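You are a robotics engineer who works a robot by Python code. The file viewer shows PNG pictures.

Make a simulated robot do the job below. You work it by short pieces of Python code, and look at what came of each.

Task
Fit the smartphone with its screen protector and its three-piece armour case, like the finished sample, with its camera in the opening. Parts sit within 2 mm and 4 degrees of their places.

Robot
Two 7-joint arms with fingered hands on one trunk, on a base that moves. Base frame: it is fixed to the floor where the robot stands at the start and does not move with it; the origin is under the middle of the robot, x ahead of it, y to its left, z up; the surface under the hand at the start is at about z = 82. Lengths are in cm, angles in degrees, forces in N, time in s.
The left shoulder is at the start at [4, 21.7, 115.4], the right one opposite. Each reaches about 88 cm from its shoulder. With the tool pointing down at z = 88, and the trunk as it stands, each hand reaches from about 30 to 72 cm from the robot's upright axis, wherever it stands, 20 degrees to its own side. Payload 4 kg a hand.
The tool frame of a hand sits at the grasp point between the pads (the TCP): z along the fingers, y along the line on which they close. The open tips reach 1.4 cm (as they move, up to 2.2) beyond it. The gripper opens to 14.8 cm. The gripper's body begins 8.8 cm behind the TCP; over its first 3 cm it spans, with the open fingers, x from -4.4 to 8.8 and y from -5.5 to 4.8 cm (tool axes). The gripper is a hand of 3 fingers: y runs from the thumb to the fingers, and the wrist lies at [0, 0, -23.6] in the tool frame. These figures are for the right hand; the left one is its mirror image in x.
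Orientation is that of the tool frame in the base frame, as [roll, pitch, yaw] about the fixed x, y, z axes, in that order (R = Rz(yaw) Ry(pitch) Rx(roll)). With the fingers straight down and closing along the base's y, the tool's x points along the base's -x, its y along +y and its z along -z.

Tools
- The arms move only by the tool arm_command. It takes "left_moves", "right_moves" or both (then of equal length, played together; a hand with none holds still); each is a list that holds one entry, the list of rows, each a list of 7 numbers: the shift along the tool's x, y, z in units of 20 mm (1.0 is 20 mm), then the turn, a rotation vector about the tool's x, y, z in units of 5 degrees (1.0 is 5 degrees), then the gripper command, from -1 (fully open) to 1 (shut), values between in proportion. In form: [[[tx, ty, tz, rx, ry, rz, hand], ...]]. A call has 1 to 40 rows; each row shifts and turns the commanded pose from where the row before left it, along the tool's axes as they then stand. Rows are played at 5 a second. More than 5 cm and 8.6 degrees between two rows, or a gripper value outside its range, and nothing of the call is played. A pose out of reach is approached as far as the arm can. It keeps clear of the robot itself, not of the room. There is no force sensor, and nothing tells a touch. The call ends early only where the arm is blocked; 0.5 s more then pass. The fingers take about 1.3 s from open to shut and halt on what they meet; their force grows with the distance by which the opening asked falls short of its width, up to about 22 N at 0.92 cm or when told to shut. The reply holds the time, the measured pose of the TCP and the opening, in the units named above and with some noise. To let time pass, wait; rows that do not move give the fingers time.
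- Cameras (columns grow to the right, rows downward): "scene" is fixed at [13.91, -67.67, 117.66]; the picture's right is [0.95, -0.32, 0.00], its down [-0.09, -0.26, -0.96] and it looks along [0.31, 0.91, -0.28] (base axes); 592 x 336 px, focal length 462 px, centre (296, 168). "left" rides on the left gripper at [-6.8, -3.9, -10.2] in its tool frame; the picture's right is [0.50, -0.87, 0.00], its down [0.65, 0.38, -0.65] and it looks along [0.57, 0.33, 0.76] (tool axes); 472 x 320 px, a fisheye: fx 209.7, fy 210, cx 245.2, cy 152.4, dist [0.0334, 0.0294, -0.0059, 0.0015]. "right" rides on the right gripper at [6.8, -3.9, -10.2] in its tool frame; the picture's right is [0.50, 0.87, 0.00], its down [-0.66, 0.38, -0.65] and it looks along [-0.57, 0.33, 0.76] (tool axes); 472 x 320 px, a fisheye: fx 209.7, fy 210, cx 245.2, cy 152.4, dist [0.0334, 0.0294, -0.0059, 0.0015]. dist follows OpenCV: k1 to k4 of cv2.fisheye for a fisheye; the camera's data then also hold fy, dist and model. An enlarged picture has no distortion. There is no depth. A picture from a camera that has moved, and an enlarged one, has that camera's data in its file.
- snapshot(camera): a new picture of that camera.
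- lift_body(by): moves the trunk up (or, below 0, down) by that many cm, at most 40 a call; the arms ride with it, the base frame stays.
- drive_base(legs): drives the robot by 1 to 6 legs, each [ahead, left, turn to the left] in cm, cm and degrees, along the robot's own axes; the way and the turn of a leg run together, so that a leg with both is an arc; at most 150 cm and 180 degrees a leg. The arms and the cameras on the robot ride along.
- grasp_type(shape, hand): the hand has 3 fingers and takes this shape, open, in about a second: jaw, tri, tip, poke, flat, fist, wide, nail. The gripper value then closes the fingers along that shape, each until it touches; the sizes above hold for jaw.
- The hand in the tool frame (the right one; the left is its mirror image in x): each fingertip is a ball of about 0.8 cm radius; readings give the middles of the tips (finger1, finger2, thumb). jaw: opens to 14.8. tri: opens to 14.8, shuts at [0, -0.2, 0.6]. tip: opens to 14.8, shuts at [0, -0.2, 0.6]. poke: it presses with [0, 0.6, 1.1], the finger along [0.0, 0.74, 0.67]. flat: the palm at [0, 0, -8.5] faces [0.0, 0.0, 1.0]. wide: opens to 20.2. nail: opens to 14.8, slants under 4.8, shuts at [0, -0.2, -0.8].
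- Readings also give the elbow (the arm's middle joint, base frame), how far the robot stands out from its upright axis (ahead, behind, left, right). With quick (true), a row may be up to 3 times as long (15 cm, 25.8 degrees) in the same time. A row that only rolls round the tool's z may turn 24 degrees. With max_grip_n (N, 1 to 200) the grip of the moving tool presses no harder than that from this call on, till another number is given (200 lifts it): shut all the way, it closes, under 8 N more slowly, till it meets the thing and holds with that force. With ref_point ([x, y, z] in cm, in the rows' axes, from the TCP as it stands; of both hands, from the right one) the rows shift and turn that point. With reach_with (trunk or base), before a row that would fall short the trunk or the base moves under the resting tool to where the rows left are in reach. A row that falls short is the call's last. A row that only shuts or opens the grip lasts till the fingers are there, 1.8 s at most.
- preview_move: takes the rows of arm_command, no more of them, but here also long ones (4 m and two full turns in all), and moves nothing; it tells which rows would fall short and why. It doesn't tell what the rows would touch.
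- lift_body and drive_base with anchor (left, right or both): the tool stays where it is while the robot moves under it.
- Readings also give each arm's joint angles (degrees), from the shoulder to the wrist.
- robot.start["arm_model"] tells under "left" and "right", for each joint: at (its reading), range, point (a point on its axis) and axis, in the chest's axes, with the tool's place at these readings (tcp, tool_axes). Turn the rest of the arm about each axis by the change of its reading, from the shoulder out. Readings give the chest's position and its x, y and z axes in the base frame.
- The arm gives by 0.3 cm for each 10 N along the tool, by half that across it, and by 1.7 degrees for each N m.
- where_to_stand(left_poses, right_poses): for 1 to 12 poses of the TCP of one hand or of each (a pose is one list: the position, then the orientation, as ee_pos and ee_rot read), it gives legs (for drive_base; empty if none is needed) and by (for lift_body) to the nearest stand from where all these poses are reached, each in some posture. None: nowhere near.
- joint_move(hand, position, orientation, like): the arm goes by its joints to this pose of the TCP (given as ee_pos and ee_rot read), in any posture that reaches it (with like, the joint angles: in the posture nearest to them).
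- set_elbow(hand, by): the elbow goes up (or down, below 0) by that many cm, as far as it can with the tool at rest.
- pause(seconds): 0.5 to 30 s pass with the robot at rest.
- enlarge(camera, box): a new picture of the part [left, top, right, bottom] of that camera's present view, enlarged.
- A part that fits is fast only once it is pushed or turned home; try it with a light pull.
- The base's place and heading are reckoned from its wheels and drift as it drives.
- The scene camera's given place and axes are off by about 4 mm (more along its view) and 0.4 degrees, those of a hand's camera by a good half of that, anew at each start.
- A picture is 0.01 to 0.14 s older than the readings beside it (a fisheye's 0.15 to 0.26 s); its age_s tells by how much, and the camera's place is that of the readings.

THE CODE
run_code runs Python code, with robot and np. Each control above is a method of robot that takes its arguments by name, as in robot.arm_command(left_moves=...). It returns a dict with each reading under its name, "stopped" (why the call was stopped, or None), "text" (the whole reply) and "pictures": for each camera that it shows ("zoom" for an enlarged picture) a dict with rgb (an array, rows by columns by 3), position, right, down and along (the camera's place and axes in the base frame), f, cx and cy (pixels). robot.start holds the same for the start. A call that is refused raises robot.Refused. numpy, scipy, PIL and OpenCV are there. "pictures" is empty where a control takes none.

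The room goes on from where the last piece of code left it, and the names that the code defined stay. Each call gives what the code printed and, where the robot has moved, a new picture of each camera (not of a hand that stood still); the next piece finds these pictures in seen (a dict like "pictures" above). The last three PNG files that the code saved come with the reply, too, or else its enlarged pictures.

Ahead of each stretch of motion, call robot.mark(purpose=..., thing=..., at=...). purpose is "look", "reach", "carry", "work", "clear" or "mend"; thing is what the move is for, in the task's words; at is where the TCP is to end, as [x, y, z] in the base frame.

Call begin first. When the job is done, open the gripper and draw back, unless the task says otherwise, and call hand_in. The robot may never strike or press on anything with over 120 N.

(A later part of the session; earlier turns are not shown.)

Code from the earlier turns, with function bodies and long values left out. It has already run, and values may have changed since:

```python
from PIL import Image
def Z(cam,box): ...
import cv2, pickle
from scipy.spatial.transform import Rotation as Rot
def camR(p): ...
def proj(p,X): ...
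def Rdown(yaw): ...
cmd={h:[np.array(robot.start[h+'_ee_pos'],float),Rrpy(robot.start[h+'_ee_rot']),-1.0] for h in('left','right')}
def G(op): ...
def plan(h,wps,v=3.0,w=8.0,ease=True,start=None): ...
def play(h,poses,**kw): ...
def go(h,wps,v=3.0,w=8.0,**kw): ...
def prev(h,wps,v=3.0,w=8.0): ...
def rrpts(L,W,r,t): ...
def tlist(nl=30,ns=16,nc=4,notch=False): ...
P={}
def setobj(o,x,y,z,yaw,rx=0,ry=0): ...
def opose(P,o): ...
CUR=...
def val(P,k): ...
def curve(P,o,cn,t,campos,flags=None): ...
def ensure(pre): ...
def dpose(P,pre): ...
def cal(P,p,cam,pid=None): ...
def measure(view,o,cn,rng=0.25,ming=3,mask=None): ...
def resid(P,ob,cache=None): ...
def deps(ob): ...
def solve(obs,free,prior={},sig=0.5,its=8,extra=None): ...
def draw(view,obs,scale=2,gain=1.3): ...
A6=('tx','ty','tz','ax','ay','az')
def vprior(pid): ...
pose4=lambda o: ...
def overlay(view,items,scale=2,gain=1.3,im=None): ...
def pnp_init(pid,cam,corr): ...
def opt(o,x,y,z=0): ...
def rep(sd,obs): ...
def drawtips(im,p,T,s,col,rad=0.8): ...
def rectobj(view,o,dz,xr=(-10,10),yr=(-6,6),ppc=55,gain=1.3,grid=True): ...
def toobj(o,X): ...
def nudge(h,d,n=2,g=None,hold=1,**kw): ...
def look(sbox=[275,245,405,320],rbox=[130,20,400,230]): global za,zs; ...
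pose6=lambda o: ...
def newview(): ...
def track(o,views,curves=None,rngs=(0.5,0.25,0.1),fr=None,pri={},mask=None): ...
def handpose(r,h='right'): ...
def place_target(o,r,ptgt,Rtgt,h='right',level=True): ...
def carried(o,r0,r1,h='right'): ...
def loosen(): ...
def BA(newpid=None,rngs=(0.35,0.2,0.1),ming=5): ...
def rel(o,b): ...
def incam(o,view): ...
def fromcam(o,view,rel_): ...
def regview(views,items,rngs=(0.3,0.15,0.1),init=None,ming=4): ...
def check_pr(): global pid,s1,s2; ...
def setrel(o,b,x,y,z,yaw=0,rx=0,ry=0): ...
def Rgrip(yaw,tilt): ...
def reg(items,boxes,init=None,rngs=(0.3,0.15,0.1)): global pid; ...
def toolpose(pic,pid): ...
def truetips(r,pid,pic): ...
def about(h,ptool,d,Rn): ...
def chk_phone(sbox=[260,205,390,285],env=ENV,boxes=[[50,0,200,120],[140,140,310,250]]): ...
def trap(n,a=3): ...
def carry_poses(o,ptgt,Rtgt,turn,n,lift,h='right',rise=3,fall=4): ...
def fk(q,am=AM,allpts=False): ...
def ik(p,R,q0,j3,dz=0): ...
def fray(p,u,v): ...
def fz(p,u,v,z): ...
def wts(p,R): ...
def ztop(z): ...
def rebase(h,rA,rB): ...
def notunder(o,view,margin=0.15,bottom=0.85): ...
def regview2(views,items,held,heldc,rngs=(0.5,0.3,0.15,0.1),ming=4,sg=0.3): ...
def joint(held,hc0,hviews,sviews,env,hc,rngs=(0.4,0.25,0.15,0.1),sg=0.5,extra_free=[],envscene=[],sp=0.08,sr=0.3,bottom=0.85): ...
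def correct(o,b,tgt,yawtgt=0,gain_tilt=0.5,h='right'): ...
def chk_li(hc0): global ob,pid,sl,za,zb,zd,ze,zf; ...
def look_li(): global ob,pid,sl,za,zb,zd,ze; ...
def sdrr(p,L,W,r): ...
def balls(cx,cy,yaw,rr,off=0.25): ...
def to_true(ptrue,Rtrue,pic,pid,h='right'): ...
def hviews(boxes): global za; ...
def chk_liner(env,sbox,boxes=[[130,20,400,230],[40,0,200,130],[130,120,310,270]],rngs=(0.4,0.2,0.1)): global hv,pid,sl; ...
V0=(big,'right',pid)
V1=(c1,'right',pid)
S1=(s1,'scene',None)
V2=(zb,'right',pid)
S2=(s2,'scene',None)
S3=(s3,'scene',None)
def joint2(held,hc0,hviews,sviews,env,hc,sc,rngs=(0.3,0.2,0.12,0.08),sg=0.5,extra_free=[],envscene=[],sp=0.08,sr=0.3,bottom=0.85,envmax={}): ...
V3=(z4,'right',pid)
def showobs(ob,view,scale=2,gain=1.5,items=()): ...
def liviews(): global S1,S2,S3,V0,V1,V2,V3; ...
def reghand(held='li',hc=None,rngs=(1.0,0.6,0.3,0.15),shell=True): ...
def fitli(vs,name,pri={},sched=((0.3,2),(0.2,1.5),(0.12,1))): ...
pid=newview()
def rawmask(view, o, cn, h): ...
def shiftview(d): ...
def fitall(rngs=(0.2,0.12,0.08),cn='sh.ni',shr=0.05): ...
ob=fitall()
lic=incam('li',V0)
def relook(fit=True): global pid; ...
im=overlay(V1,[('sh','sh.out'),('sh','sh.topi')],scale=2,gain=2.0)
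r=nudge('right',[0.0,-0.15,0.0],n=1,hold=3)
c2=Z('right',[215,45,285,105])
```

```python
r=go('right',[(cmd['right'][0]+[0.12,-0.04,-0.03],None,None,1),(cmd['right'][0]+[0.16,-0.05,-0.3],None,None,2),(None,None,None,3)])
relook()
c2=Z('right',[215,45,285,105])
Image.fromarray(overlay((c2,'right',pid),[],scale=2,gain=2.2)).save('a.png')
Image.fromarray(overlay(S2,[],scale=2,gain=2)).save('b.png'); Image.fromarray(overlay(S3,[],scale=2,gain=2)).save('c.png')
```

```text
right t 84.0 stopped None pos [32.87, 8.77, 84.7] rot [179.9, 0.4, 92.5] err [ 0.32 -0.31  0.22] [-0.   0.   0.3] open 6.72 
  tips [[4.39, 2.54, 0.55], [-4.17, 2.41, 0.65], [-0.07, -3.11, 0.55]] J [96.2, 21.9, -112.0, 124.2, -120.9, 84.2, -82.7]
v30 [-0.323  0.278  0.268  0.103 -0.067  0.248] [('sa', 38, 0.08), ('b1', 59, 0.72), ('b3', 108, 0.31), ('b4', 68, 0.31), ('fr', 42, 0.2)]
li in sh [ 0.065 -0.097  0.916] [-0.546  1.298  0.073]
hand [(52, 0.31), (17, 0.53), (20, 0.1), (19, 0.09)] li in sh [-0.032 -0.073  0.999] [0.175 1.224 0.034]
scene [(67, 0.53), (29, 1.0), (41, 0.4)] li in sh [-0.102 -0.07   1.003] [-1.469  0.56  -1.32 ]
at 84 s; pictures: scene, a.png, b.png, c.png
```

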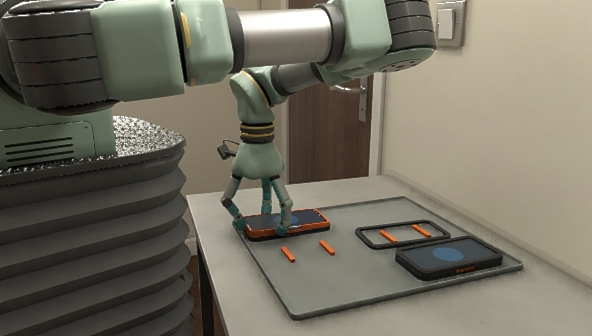

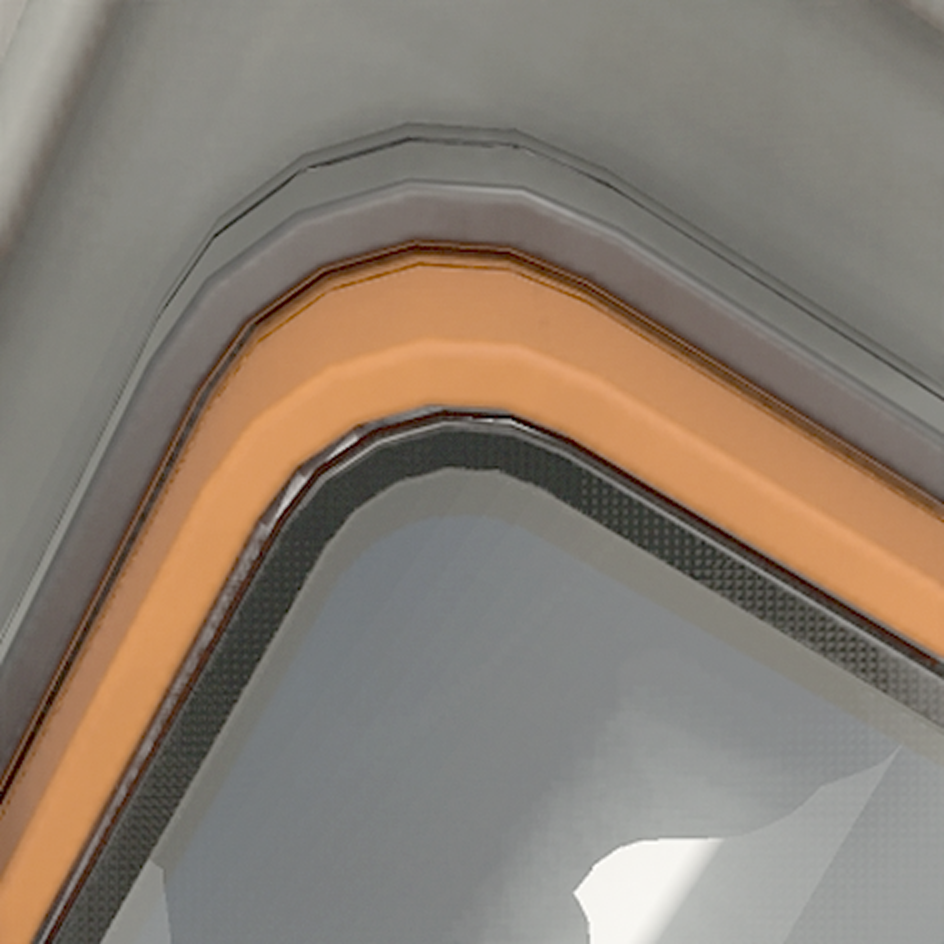

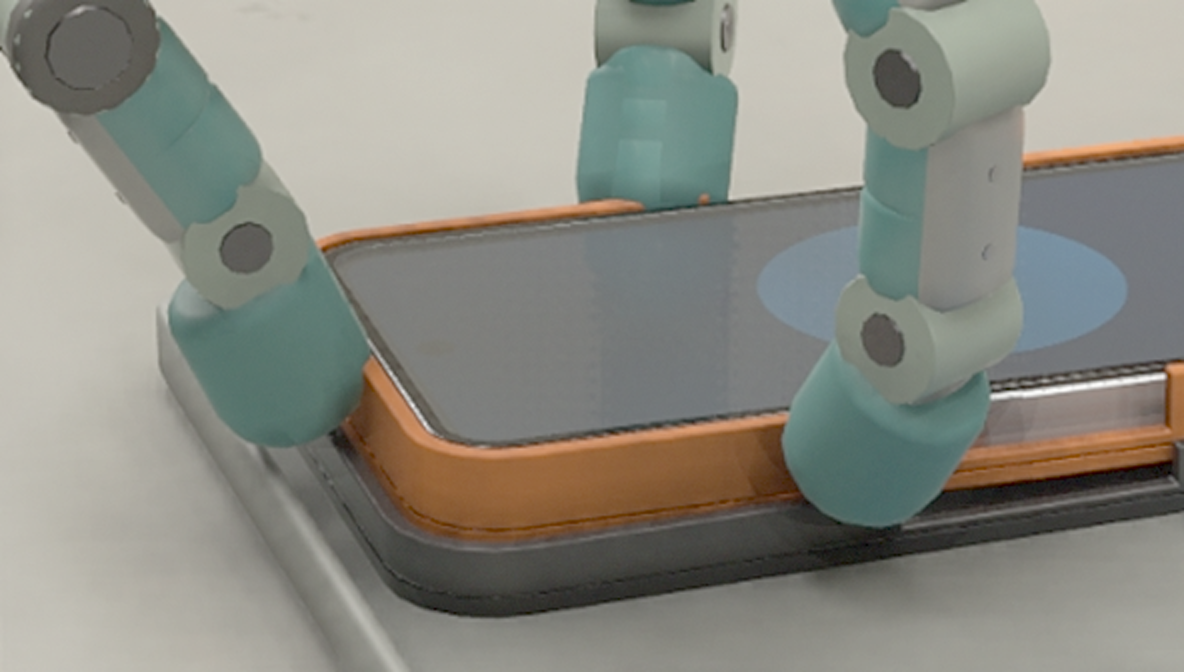

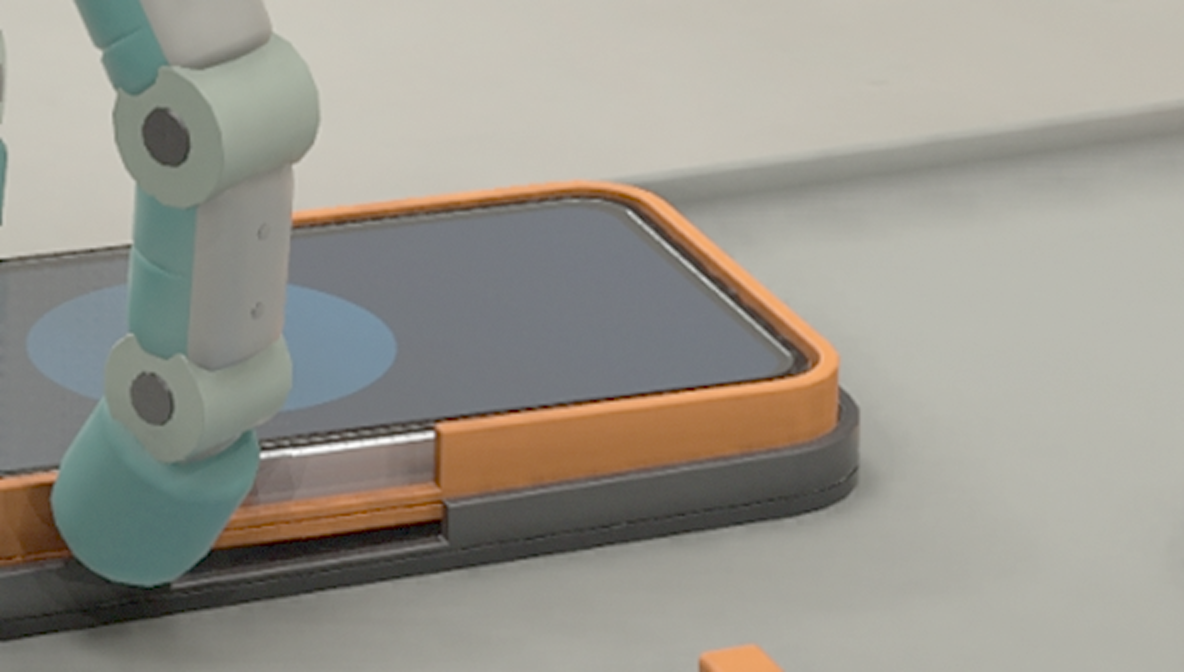

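```python
p0=cmd['right'][0].copy()
r=go('right',[(p0+[-0.03,0,-0.14],None,None,2)])
robot.mark(purpose='clear',thing='liner with phone',at=[33.5,8.8,87.0])
r=go('right',[(None,None,G(7.0),2),(None,None,G(8.8),3),(None,None,None,1),(p0+[0.2,0,1.0],None,None,2),(p0+[1.0,0,2.4],None,None,2),(None,None,None,3)])
old=pid; pid=newview()
for a in A6: P[pid+'.'+a]=P[old+'.'+a]
liviews(); setrel('li','sh',[0,0,0.58],0) if False else None
Image.fromarray(overlay(V0,[],scale=2,gain=1.5)).save('a.png')
Image.fromarray(overlay(S2,[],scale=2,gain=2)).save('b.png'); Image.fromarray(overlay(S3,[],scale=2,gain=2)).save('c.png')
```

```text
right t 84.5 stopped None pos [32.89, 8.77, 84.67] rot [179.9, 0.4, 92.5] err [ 0.37 -0.31  0.33] [-0.   0.   0.3] open 6.73 
  tips [[4.39, 2.54, 0.55], [-4.17, 2.41, 0.65], [-0.07, -3.11, 0.55]] J [96.2, 21.9, -112.0, 124.1, -120.9, 84.2, -82.7]
right t 87.7 stopped None pos [33.67, 8.73, 87.27] rot [179.9, 0.5, 92.5] err [ 0.12 -0.35  0.39] [-0.1  0.   0.3] open 8.97 
  tips [[4.49, 2.52, 0.58], [-4.62, 2.62, 0.62], [0.02, -5.25, 0.54]] J [99.3, 23.0, -110.4, 123.6, -117.0, 85.3, -86.1]
at 88 s; pictures: scene, right, a.png, b.png, c.png
```

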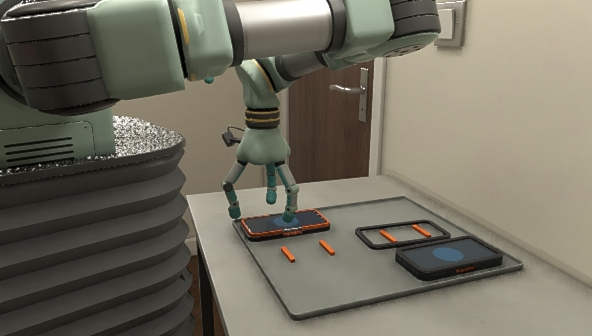

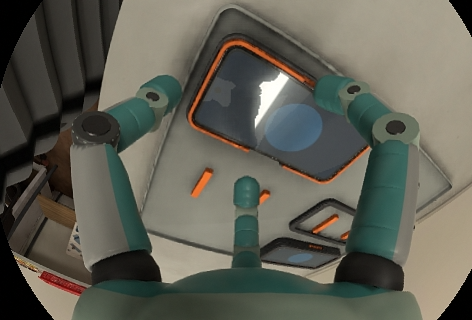

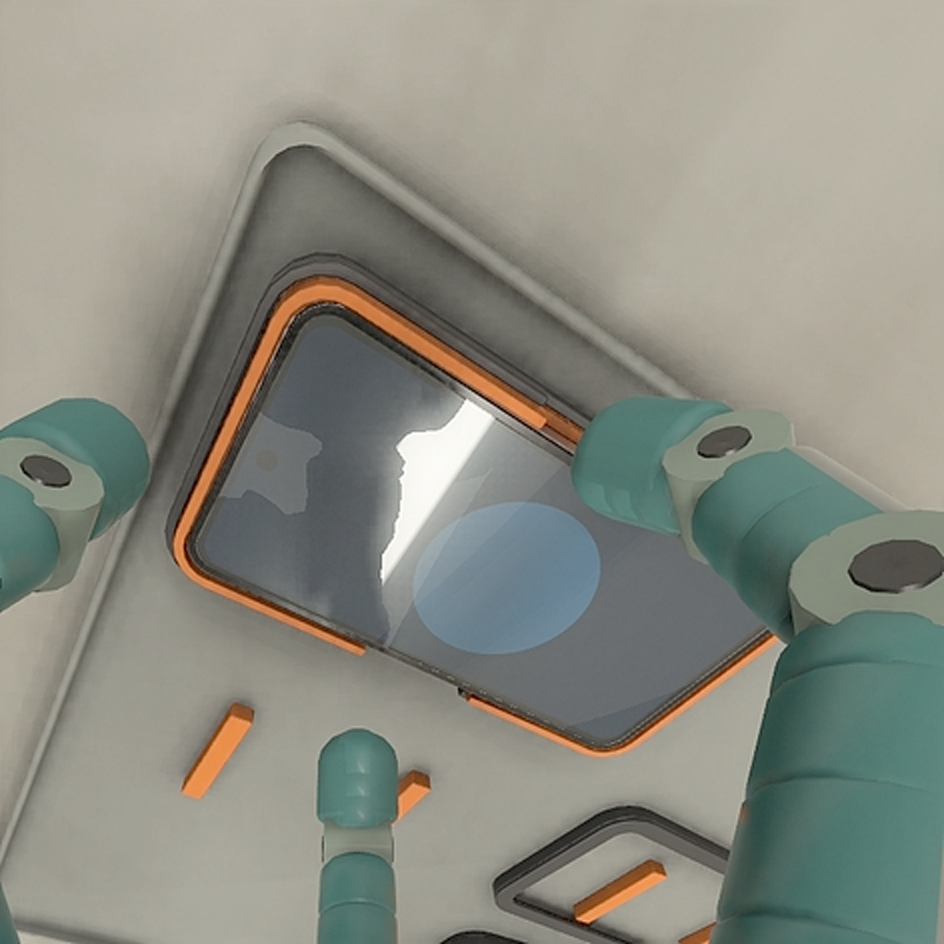

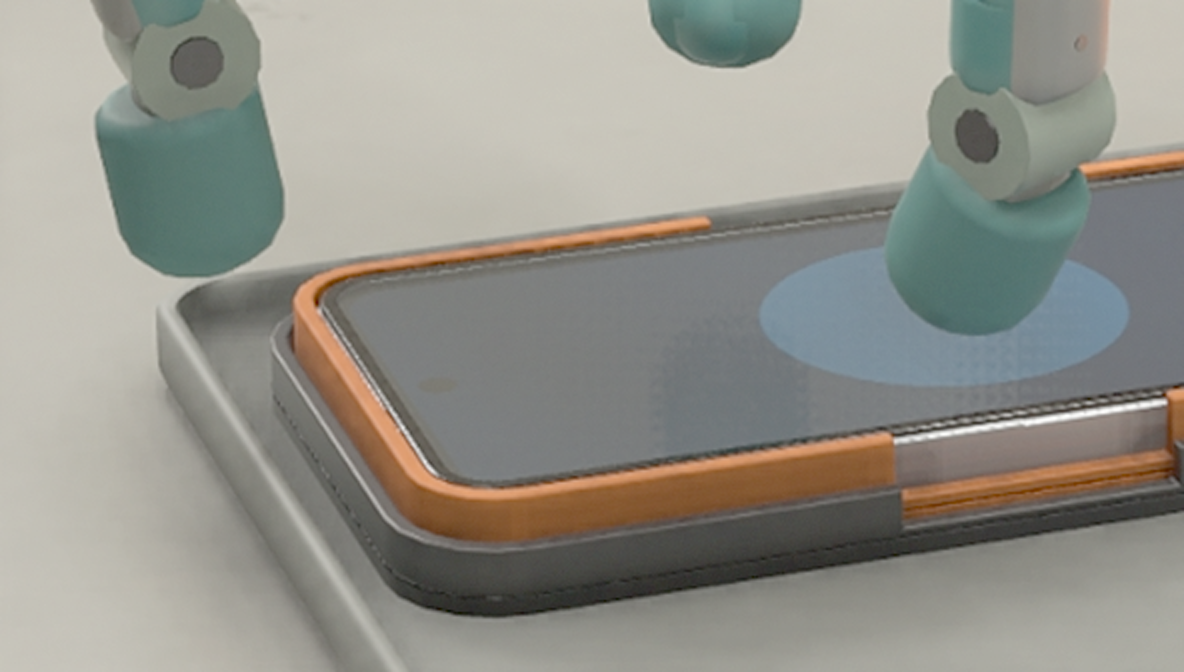

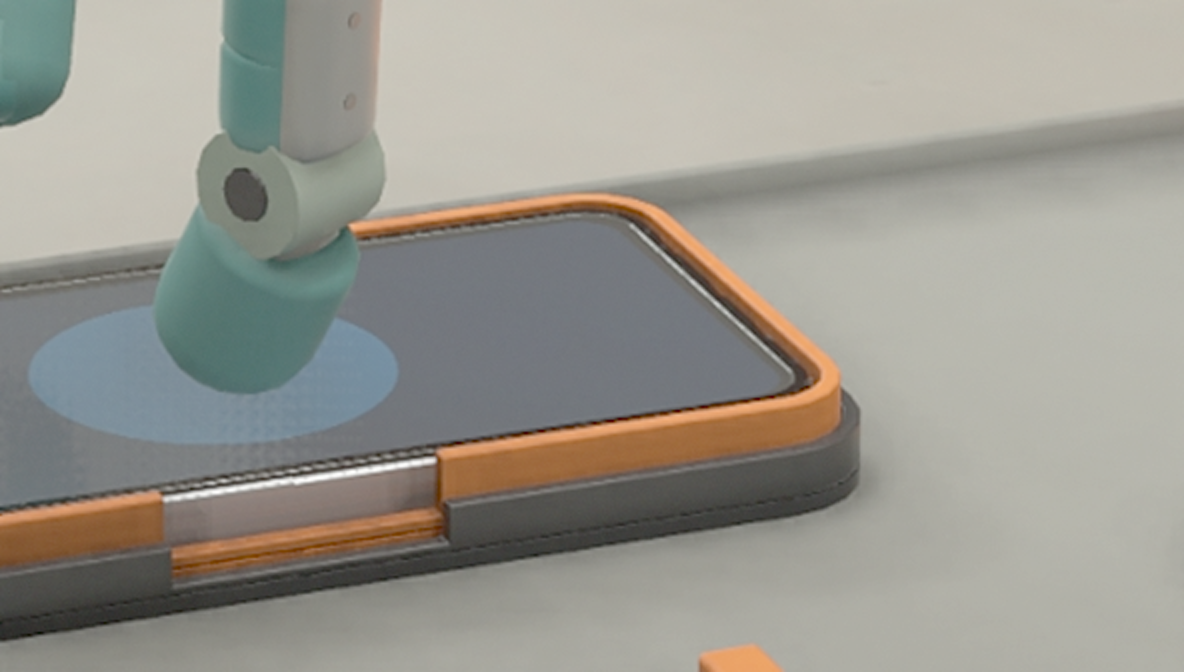

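```python
P['sh.x']+=0.07
setrel('li','sh',0,0,0.58)
CUR['li.o3']=dict(CUR['li.o2']); CUR['li.o3']['only']='far'
reghand(hc=None,shell=False)
setrel('ph','li',0,0,-0.147,yaw=180); print({k:round(float(v),3) for k,v in P.items() if k.split('.')[0] in('ph','pr','pri','scr','c','dot','sa')})
cA=Z('right',[215,35,275,95]); cB=Z('right',[180,95,230,145]); cC=Z('right',[290,150,360,200])
for n,c in zip('abc',(cA,cB,cC)): Image.fromarray(overlay((c,'right',pid),[],scale=2,gain=2)).save(n+'.png')
```

```text
v31 [-0.201  0.243  0.179  0.053  0.031  0.111] [('sa', 40, 0.14), ('b1', 101, 0.56), ('b3', 108, 0.35), ('b4', 46, 0.26), ('fr', 51, 0.13)]
{'c.D': 4.742, 'c.x': -0.201, 'scr.L': 13.954, 'scr.W': 6.361, 'scr.r': 0.64, 'dot.D': 0.462, 'dot.x': 6.53, 'pr.L': 14.718, 'pr.W': 7.08, 'pr.r': 0.91, 'pr.h': 0.03, 'pri.L': 14.175, 'pri.W': 6.534, 'pri.r': 0.63, 'ph.x': 37.723, 'ph.y': 8.877, 'ph.z': 83.696, 'ph.yaw': -177.52, 'ph.rx': 0.0, 'ph.ry': 0.0, 'pr.x': 39.506, 'pr.y': -2.404, 'pr.z': 84.015, 'pr.yaw': 1.908, 'pr.rx': -0.084, 'pr.ry': 0.069, 'sa.x': 58.82, 'sa.y': -12.078, 'sa.z': 83.71, 'sa.yaw': 3.918, 'sa.rx': 0.0, 'sa.ry': 0.0}
at 88 s; pictures: a.png, b.png, c.png
```

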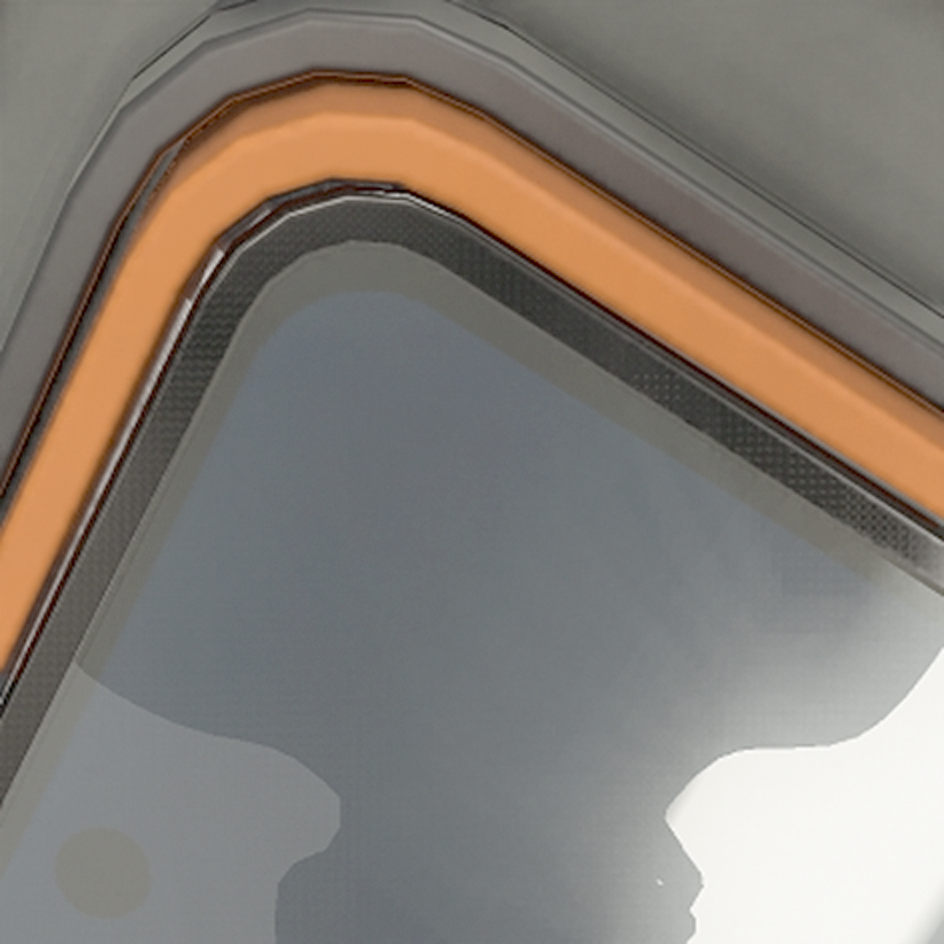

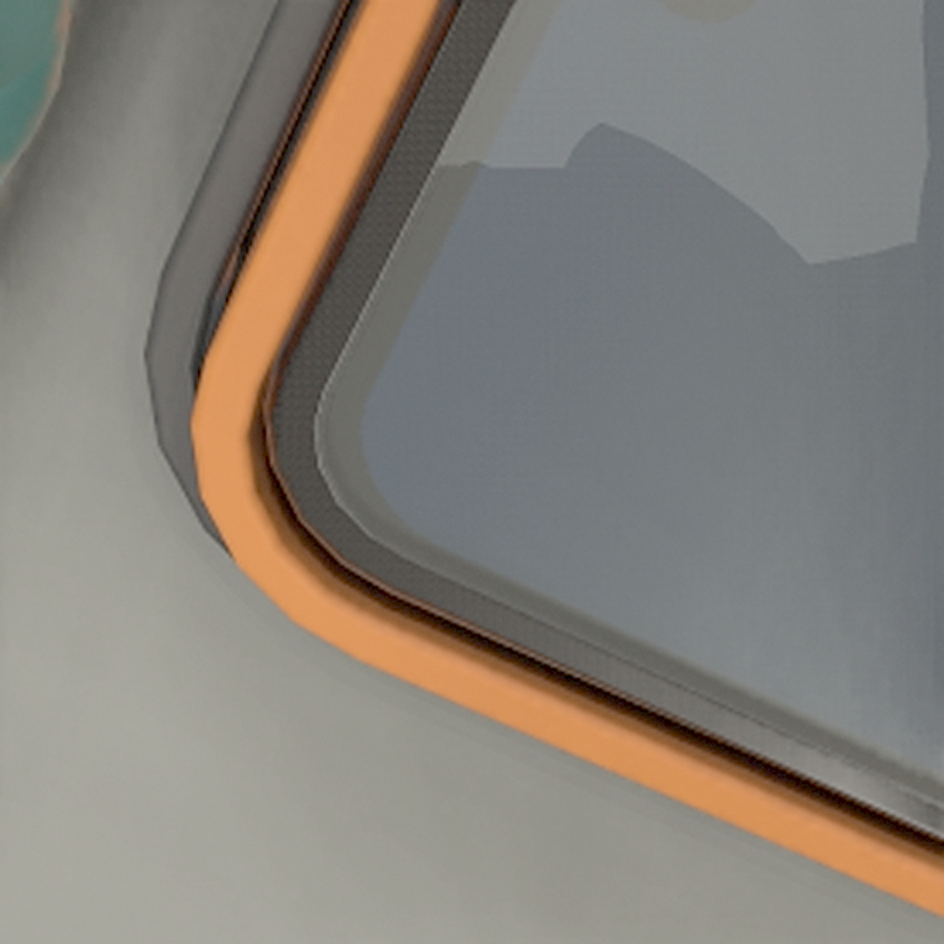

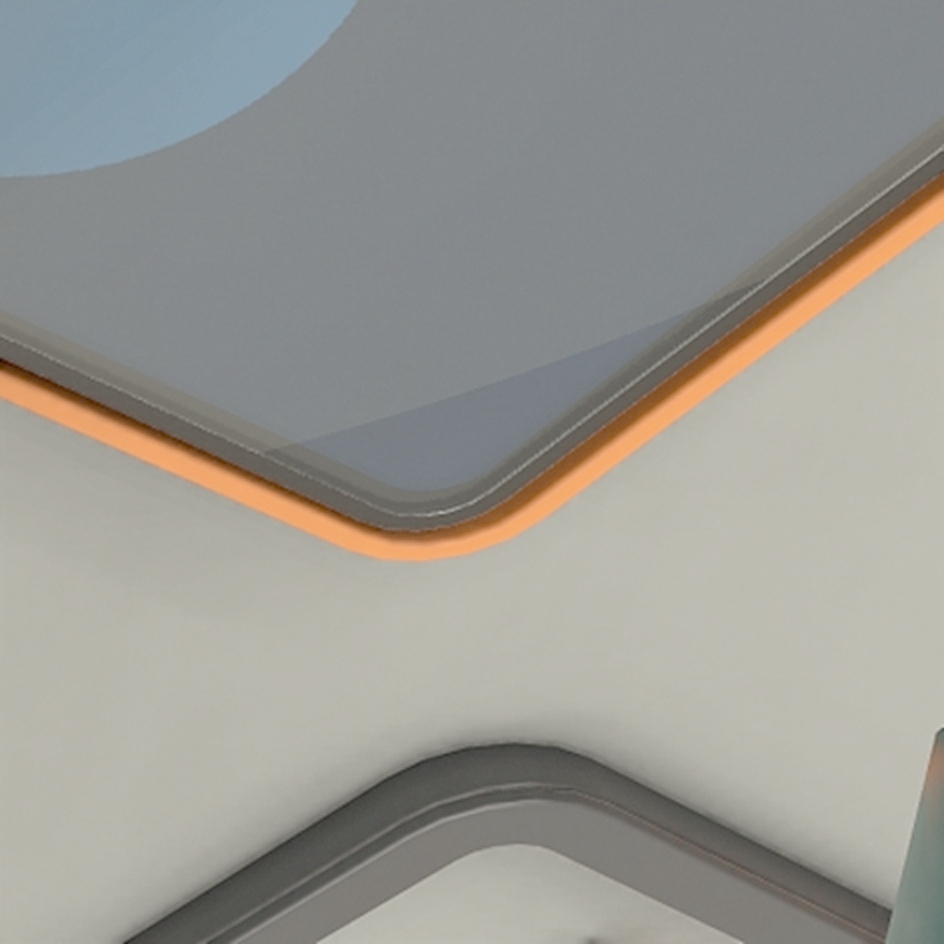

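```python
def stackfit():
    global ob
    for rng,sig in ((0.25,2),(0.15,1),(0.1,0.7)):
        ob=[measure(v,'li','li.o3',rng,ming=3) for v in (V0,V2,V3,S1,S2,S3)]+[measure(v,'li','li.topo',min(rng,0.12),ming=1.5) for v in (S2,S3)]
        ob+=[measure(v,'sh','sh.out',min(rng,0.15),ming=3) for v in (S1,S2,S3)]
        sd=solve(ob,pose6('li')+['sh.x','sh.y','sh.yaw'],{},its=6,sig=sig)
    print([(len(b['t']),float(np.median(np.abs(resid(P,b))).round(2))) for b in ob if len(b['t'])]); rel('li','sh')
    print({k:round(float(P[k]),3) for k in sd})
    setrel('ph','li',0,0,-0.147,180)
    track('ph',[S1,V0],['ph.circ'],rngs=(0.25,0.12),fr=['ph.x','ph.y','ph.z']); rel('ph','li')
stackfit()
print(truetips(r,pid,V0[0]), toolpose(V0[0],pid)[0]-cmd['right'][0])
Image.fromarray(showobs(ob,S2,gain=2,items=[('li','li.topo'),('sh','sh.out'),('ph','ph.circ')])).save('a.png')
Image.fromarray(showobs(ob,S3,gain=2,items=[('li','li.topo'),('sh','sh.out'),('ph','ph.circ')])).save('b.png')
ss=Z('scene',[390,232,510,290]); Image.fromarray(overlay((ss,'scene',None),[],scale=2,gain=2)).save('c.png')
```

```text
[(40, 0.11), (16, 0.13), (28, 0.44), (40, 0.42), (15, 0.51), (28, 0.14), (29, 0.13), (14, 0.12), (40, 0.1), (29, 0.05), (14, 0.07)]
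li in sh [ 0.009 -0.088  0.581] [0.212 0.153 0.026]
{'li.x': 37.743, 'li.y': 8.785, 'li.z': 83.844, 'li.yaw': 2.285, 'li.rx': 0.212, 'li.ry': 0.153, 'sh.x': 37.73, 'sh.y': 8.873, 'sh.yaw': 2.259}
ph {'x': (37.705, 0.006), 'y': (8.782, 0.007), 'z': (83.715, 0.005)} [(33, 0.26), (40, 0.21)]
ph in li [-0.037 -0.002 -0.13 ] [   0.    0. -180.]
[[35.959 12.923 86.578]
 [36.438  3.825 86.595]
 [28.382  8.134 86.613]] [ 0.075 -0.747  0.295]
at 88 s; pictures: a.png, b.png, c.png
```

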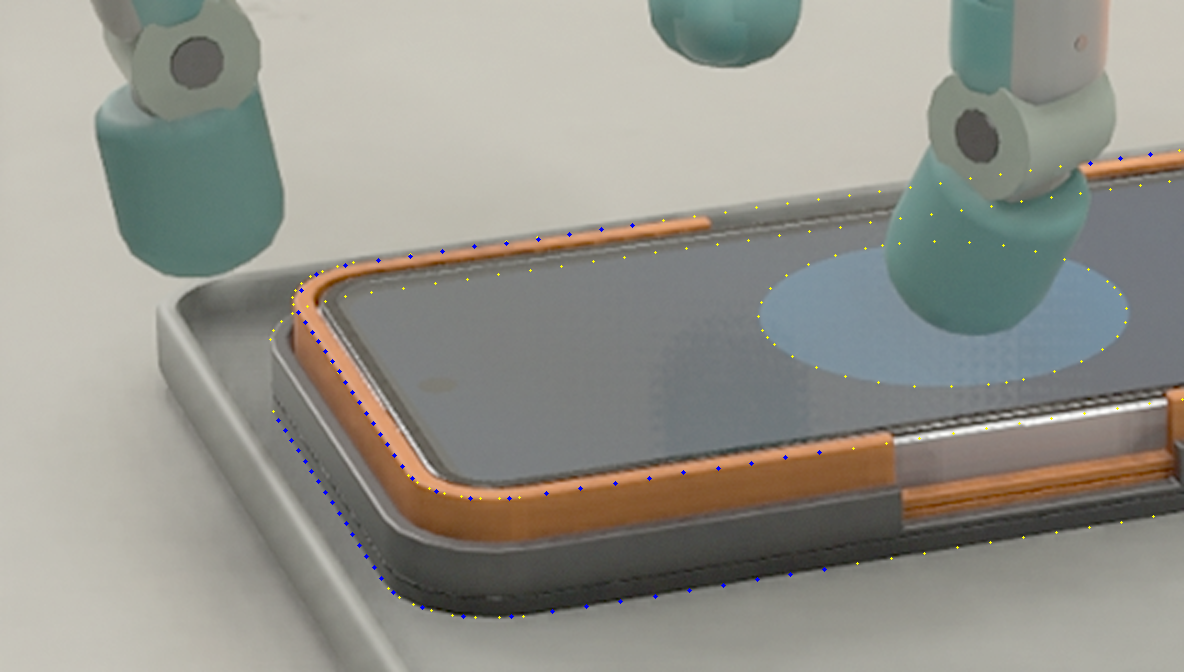

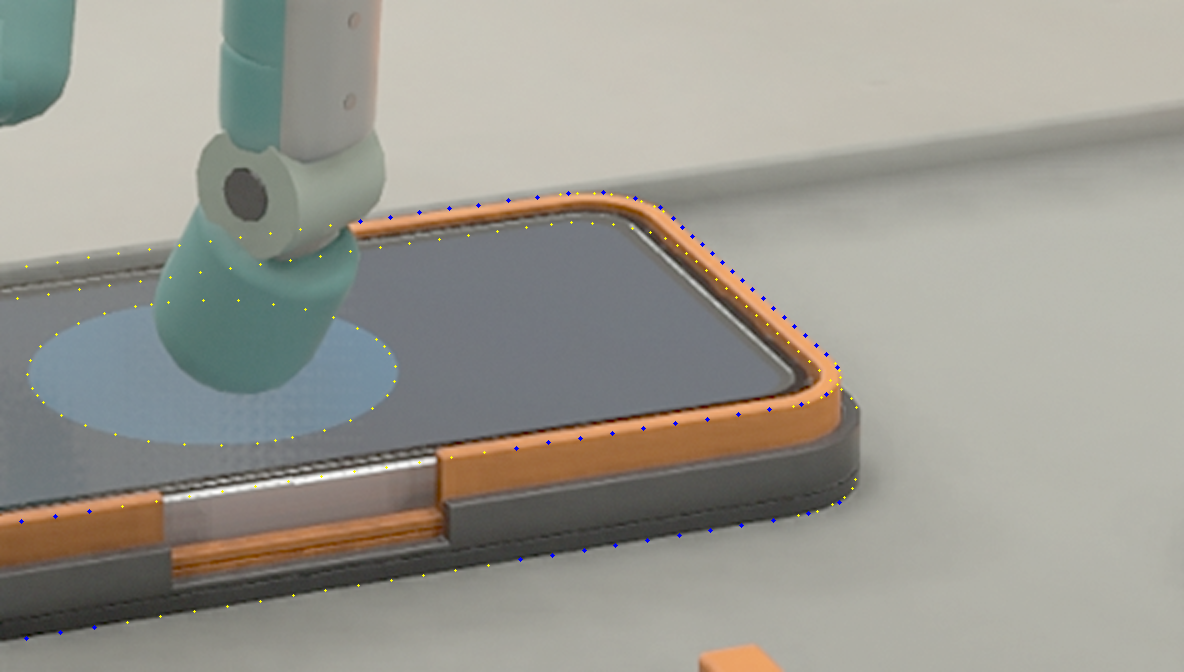

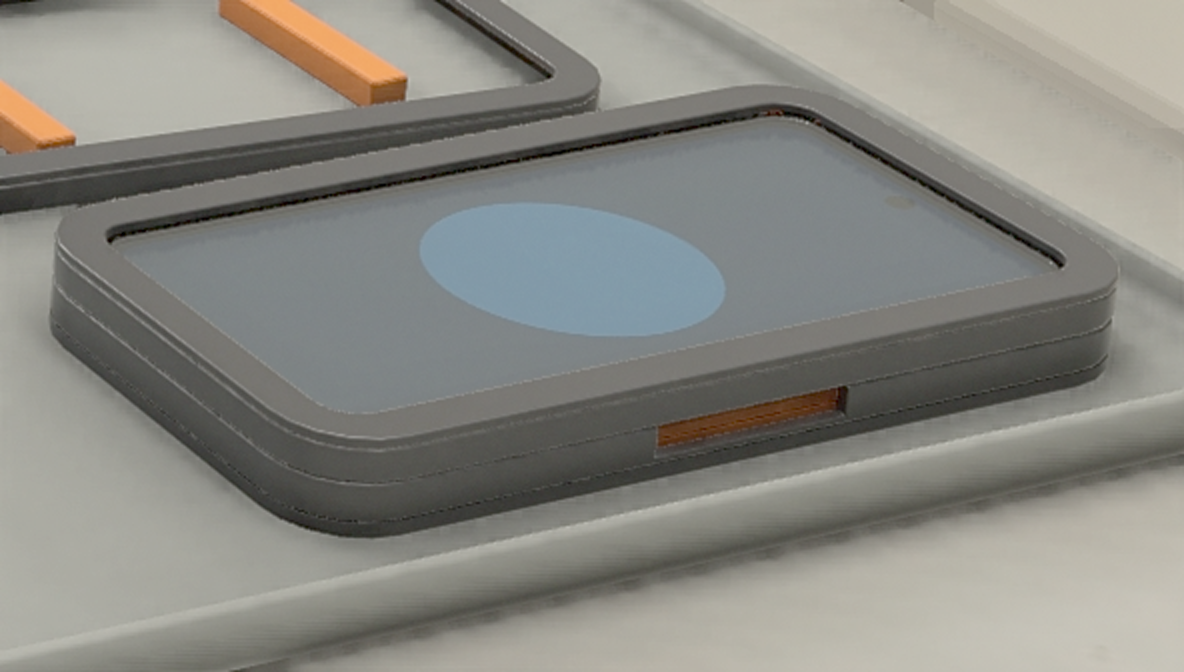

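```python
off=toolpose(V0[0],pid)[0]-cmd['right'][0]
c=np.array([37.75,8.8,85.3])-off
robot.mark(purpose='work',thing='phone and liner, pressed home in the back shell',at=[round(float(c[0]),1),round(float(c[1]),1),84.6])
r=go('right',[(c+[-1.2,0,1.7],None,G(4.5),3),(c+[0,0,0.9],None,G(2.6),2),(c+[0,0,0.2],None,None,2),(c+[0,0,-0.65],None,None,3),(None,None,None,3)])
s=Z('scene',[222,182,342,250]); Image.fromarray(overlay((s,'scene',None),[('li','li.topo'),('sh','sh.out')],scale=2,gain=2)).save('a.png')
```

```text
right t 90.4 stopped None pos [37.83, 9.35, 85.17] rot [179.9, 0.4, 92.5] err [ 0.16 -0.2   0.81] [-0.   0.   0.3] open 2.77 
  tips [[1.77, 1.01, 0.55], [-1.81, 1.01, 0.6], [-0.04, -2.19, 0.52]] J [97.5, 24.0, -112.6, 115.0, -116.0, 82.8, -94.5]
at 90 s; pictures: scene, right, a.png
```

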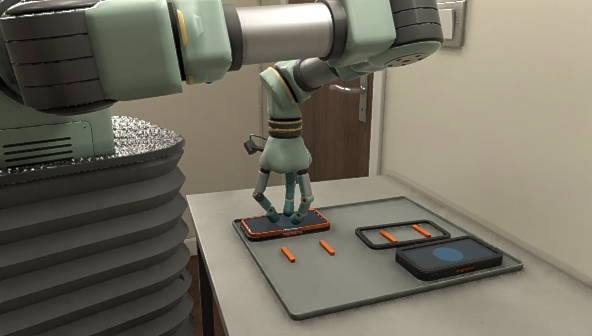

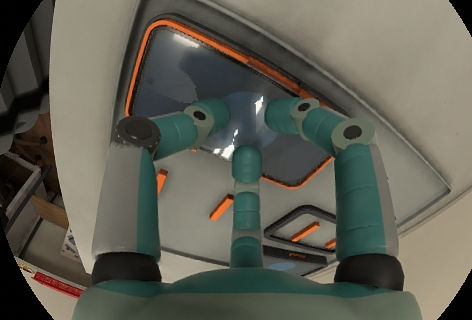

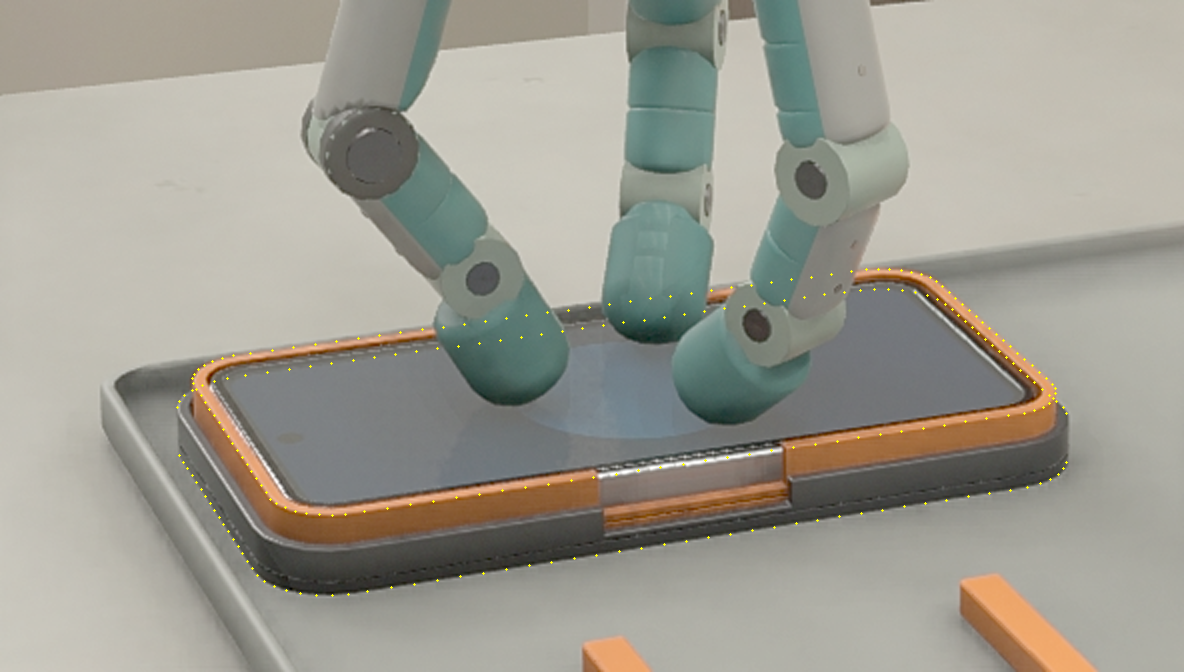

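```python
fy=P['fr.yaw']; Rf=Rdown(270+fy)
Rcur_true=toolpose(V0[0],pid)[1]
print('true rot vs cmd',np.degrees((Rcur_true*cmd['right'][1].inv()).as_rotvec()), 'true z axis',Rcur_true.apply([0,0,1]))
Rcmd=Rf*Rcur_true.inv()*cmd['right'][1]
pt=opt('fr',-2.65,0,0); print(pt)
hov=np.array([pt[0],pt[1],86.0])-off
p0=cmd['right'][0].copy()
prev('right',[(p0+[0,0,3],None,None),(hov+[-1,0.5,1.5],Rcmd,G(10.8)),(hov,Rcmd,None),(hov+[0,0,-2.2],Rcmd,None)])
print(hov, P['b1.x'],P['b1.y'],P['b2.x'],P['b2.y'],P['b1.z'],P['bar.L'],P['bar.W'],P['bar.h'],P['b1.yaw'])
```

```text
true rot vs cmd [ 0.033 -0.105  0.216] true z axis [ 0.004 -0.006 -1.   ]
[54.27  -1.085 83.121]
every row is in reach
right fingertips at the last pose, as now bent (base frame): [[55.5, 1.1, 83.2], [55.4, -2.5, 83.1], [52.3, -0.6, 83.2]]
[54.195 -0.339 85.705] 53.81793790628544 -1.6160520428315979 60.84609130655019 -1.2918919782446114 83.08357562224361 4.760650821240065 0.7384208653952401 0.6305764677348821 92.5313256662214
at 90 s; pictures: scene
```

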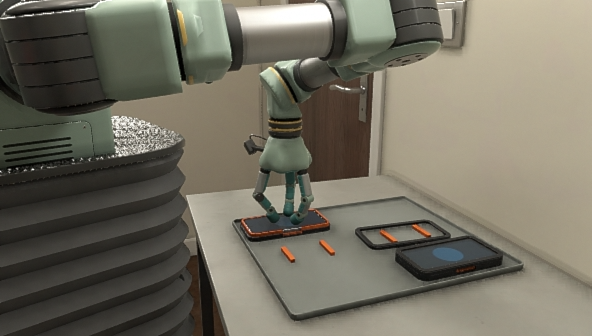

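```python
r=go('right',[(p0+[0,0,-0.35],None,None,1),(None,None,None,2)])
pt=opt('fr',-3.05,0,0); hov=np.array([pt[0],pt[1],86.0])-off
robot.mark(purpose='reach',thing='front frame of the armour case',at=[round(float(hov[0]),1),round(float(hov[1]),1),84.0])
def arcpath(p0,p1,R0,R1,g0,g1,n,lift,grange=(0.2,0.9)):
    out=[]; rv=(R0.inv()*R1).as_rotvec()
    for i in range(1,n+1):
        t=i/n; s=t*t*(3-2*t); u=np.clip((t-grange[0])/(grange[1]-grange[0]),0,1)
        out.append((p0+(p1-p0)*s+np.array([0,0,lift*np.sin(np.pi*t)]),R0*Rot.from_rotvec(rv*s),g0+(g1-g0)*u))
    return out
pa=p0+[0,0,1.6]
poses=plan('right',[(pa,None,None,2)])+arcpath(pa,hov,cmd['right'][1],Rcmd,cmd['right'][2],G(10.8),10,1.8,(0.1,0.7))
poses+=[poses[-1]]*3
r=play('right',poses)
old=pid; pid=newview()
for a in A6: P[pid+'.'+a]=P[old+'.'+a]
F0=(Z('right',[140,10,400,230]),'right',pid); SF=(Z('scene',[340,195,470,270]),'scene',None)
Image.fromarray(overlay(F0,[('fr','fr.out'),('b1','bar.out'),('b2','bar.out'),('sa','ph.circ')],scale=2,gain=1.5)).save('a.png')
Image.fromarray(overlay(SF,[('fr','fr.out'),('b1','bar.out'),('b2','bar.out'),('sa','ph.circ')],scale=2,gain=1.5)).save('b.png')
```

```text
right t 91.3 stopped None pos [37.83, 9.36, 85.2] rot [179.8, 0.2, 92.6] err [ 0.16 -0.19  1.19] [ 0.2 -0.1  0.4] open 2.53 
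  tips [[1.67, 1.01, 0.6], [-1.81, 1.01, 0.6], [0.01, -2.02, 0.62]] J [97.4, 24.2, -112.5, 114.8, -115.8, 82.6, -94.8]
right t 94.3 stopped None pos [54.02, -0.75, 86.01] rot [179.9, 0.2, 88.5] err [ 0.22 -0.42  0.3 ] [-0.2 -0.2  0.6] open 10.58 
  tips [[5.26, 3.15, 0.62], [-5.38, 3.13, 0.62], [-0.04, -6.1, 0.58]] J [100.0, 37.9, -116.9, 93.0, -106.4, 82.0, -128.2]
at 94 s; pictures: scene, right, a.png, b.png
```

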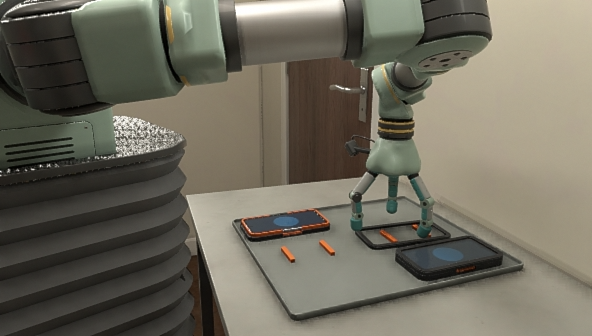

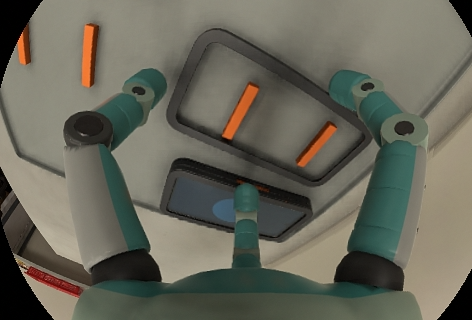

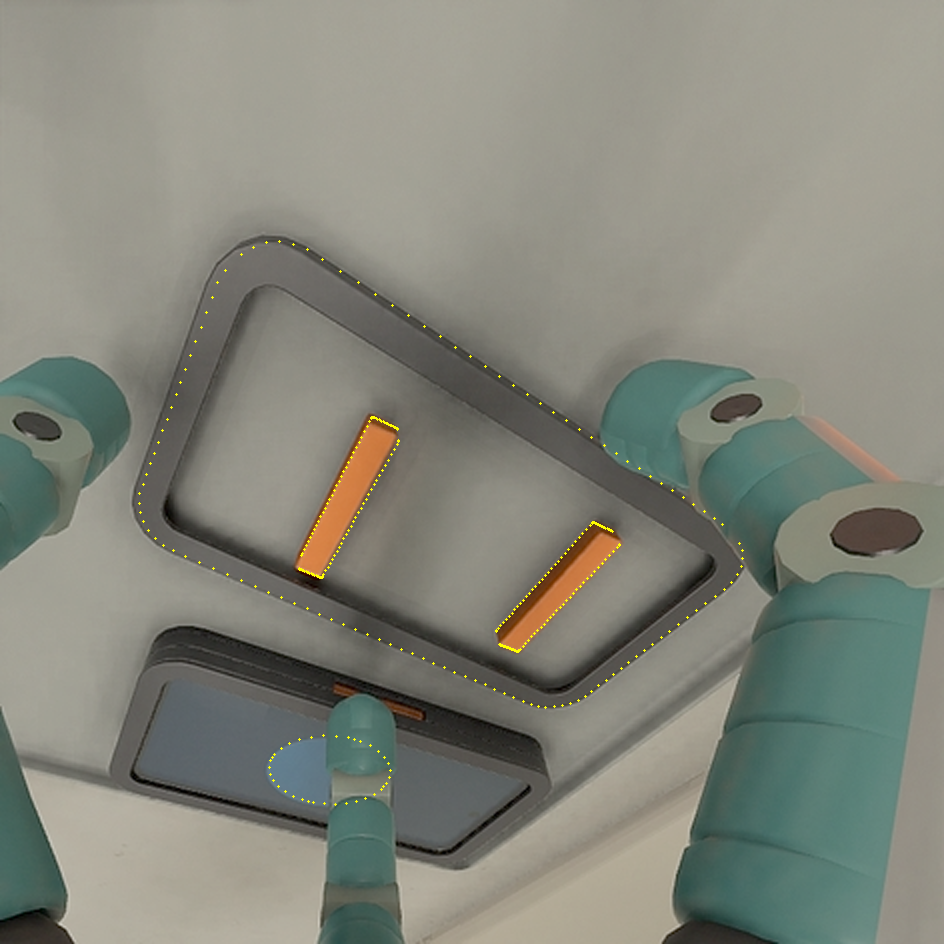

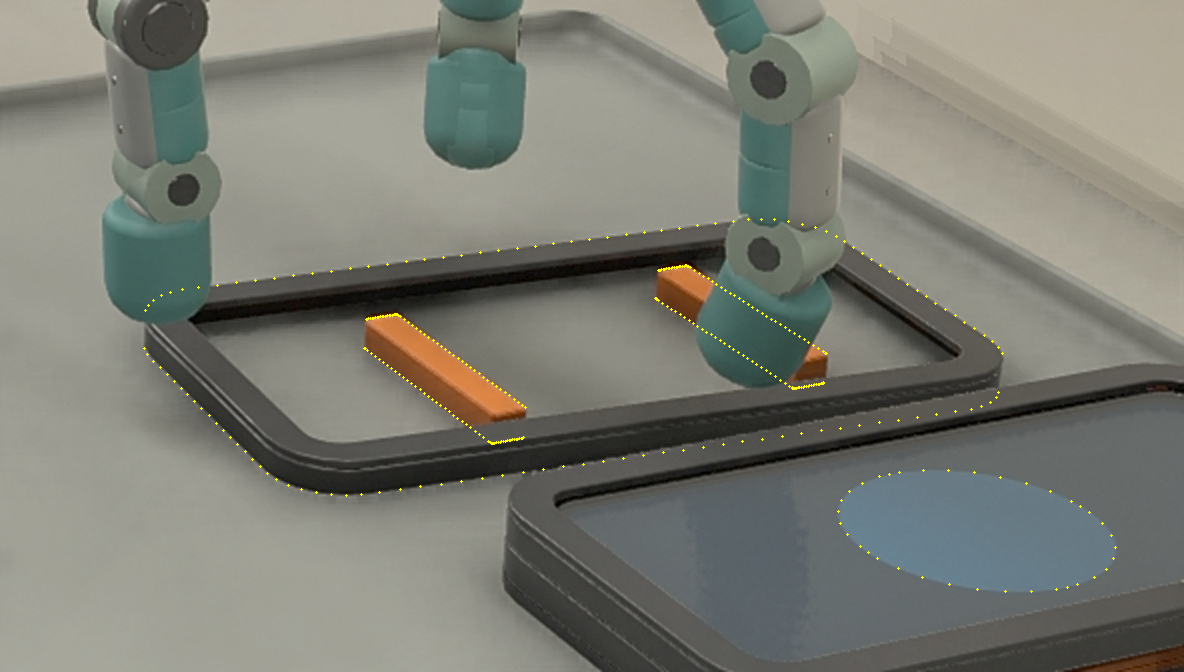

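```python
F1=(Z('right',[20,0,160,130]),'right',pid)
def regF(items,views,rngs=(0.4,0.25,0.12)):
    for rng in rngs:
        ob=[measure(v,o,cn,rng,ming=3 if cn!='ph.circ' else 2) for v in views for o,cn in items]
        solve(ob,[pid+'.'+a for a in A6],{pid+'.'+a:(0,0.4) for a in A6},its=6,sig=max(0.5,rng*3))
    print(pid,np.array([P[pid+'.'+a] for a in A6]),[(b['o'],len(b['t']),float(np.median(np.abs(resid(P,b))).round(2))) for b in ob if len(b['t'])]); return ob
ob=regF([('fr','fr.out'),('b1','bar.o2'),('b2','bar.o2'),('b4','bar.o2'),('b3','bar.o2'),('sa','ph.circ')],[F0,F1])
tp,tR=toolpose(F0[0],pid); print(tp,tp-cmd['right'][0],np.degrees((tR*Rf.inv()).as_rotvec()))
tt=truetips(r,pid,F0[0]); print(tt); print(toobj('fr',tt)); print(toobj('sa',tt))
im=overlay(SF,[('fr','fr.out')],scale=2,gain=1.5); q=cal(P,*SF)
for t in tt:
    e=proj(q,t[None])[0]; ppc=q['f']/np.linalg.norm(t-q['position']); cv2.circle(im,tuple(np.round((e+.5)*2-.5).astype(int).tolist()),int(0.8*ppc*2),(255,0,0),1)
Image.fromarray(im).save('a.png')
S2,S3=[(Z('scene',b),'scene',None) for b in ([232,200,292,246],[282,196,342,242])]
Image.fromarray(overlay(S2,[('li','li.topo'),('ph','ph.circ')],scale=2,gain=2)).save('b.png'); Image.fromarray(overlay(S3,[('li','li.topo'),('ph','ph.circ')],scale=2,gain=2)).save('c.png')
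```

```text
v32 [-0.032  0.253  0.431  0.122 -0.272  0.115] [('fr', 96, 0.26), ('b1', 104, 0.53), ('b2', 108, 0.26), ('sa', 20, 0.11), ('fr', 22, 0.21), ('b4', 108, 0.31), ('b3', 108, 0.41)]
[54.183 -1.204 85.937] [ 0.387 -0.879  0.232] [-0.24   0.21   0.036]
[[57.494  3.951 85.283]
 [57.139 -6.683 85.329]
 [48.082 -1.055 85.379]]
[[ 0.411  5.137  2.162]
 [ 0.397 -5.503  2.208]
 [-8.836 -0.168  2.257]]
[[-0.228 16.082  1.573]
 [-1.308  5.497  1.619]
 [-9.96  11.731  1.669]]
at 94 s; pictures: a.png, b.png, c.png
```

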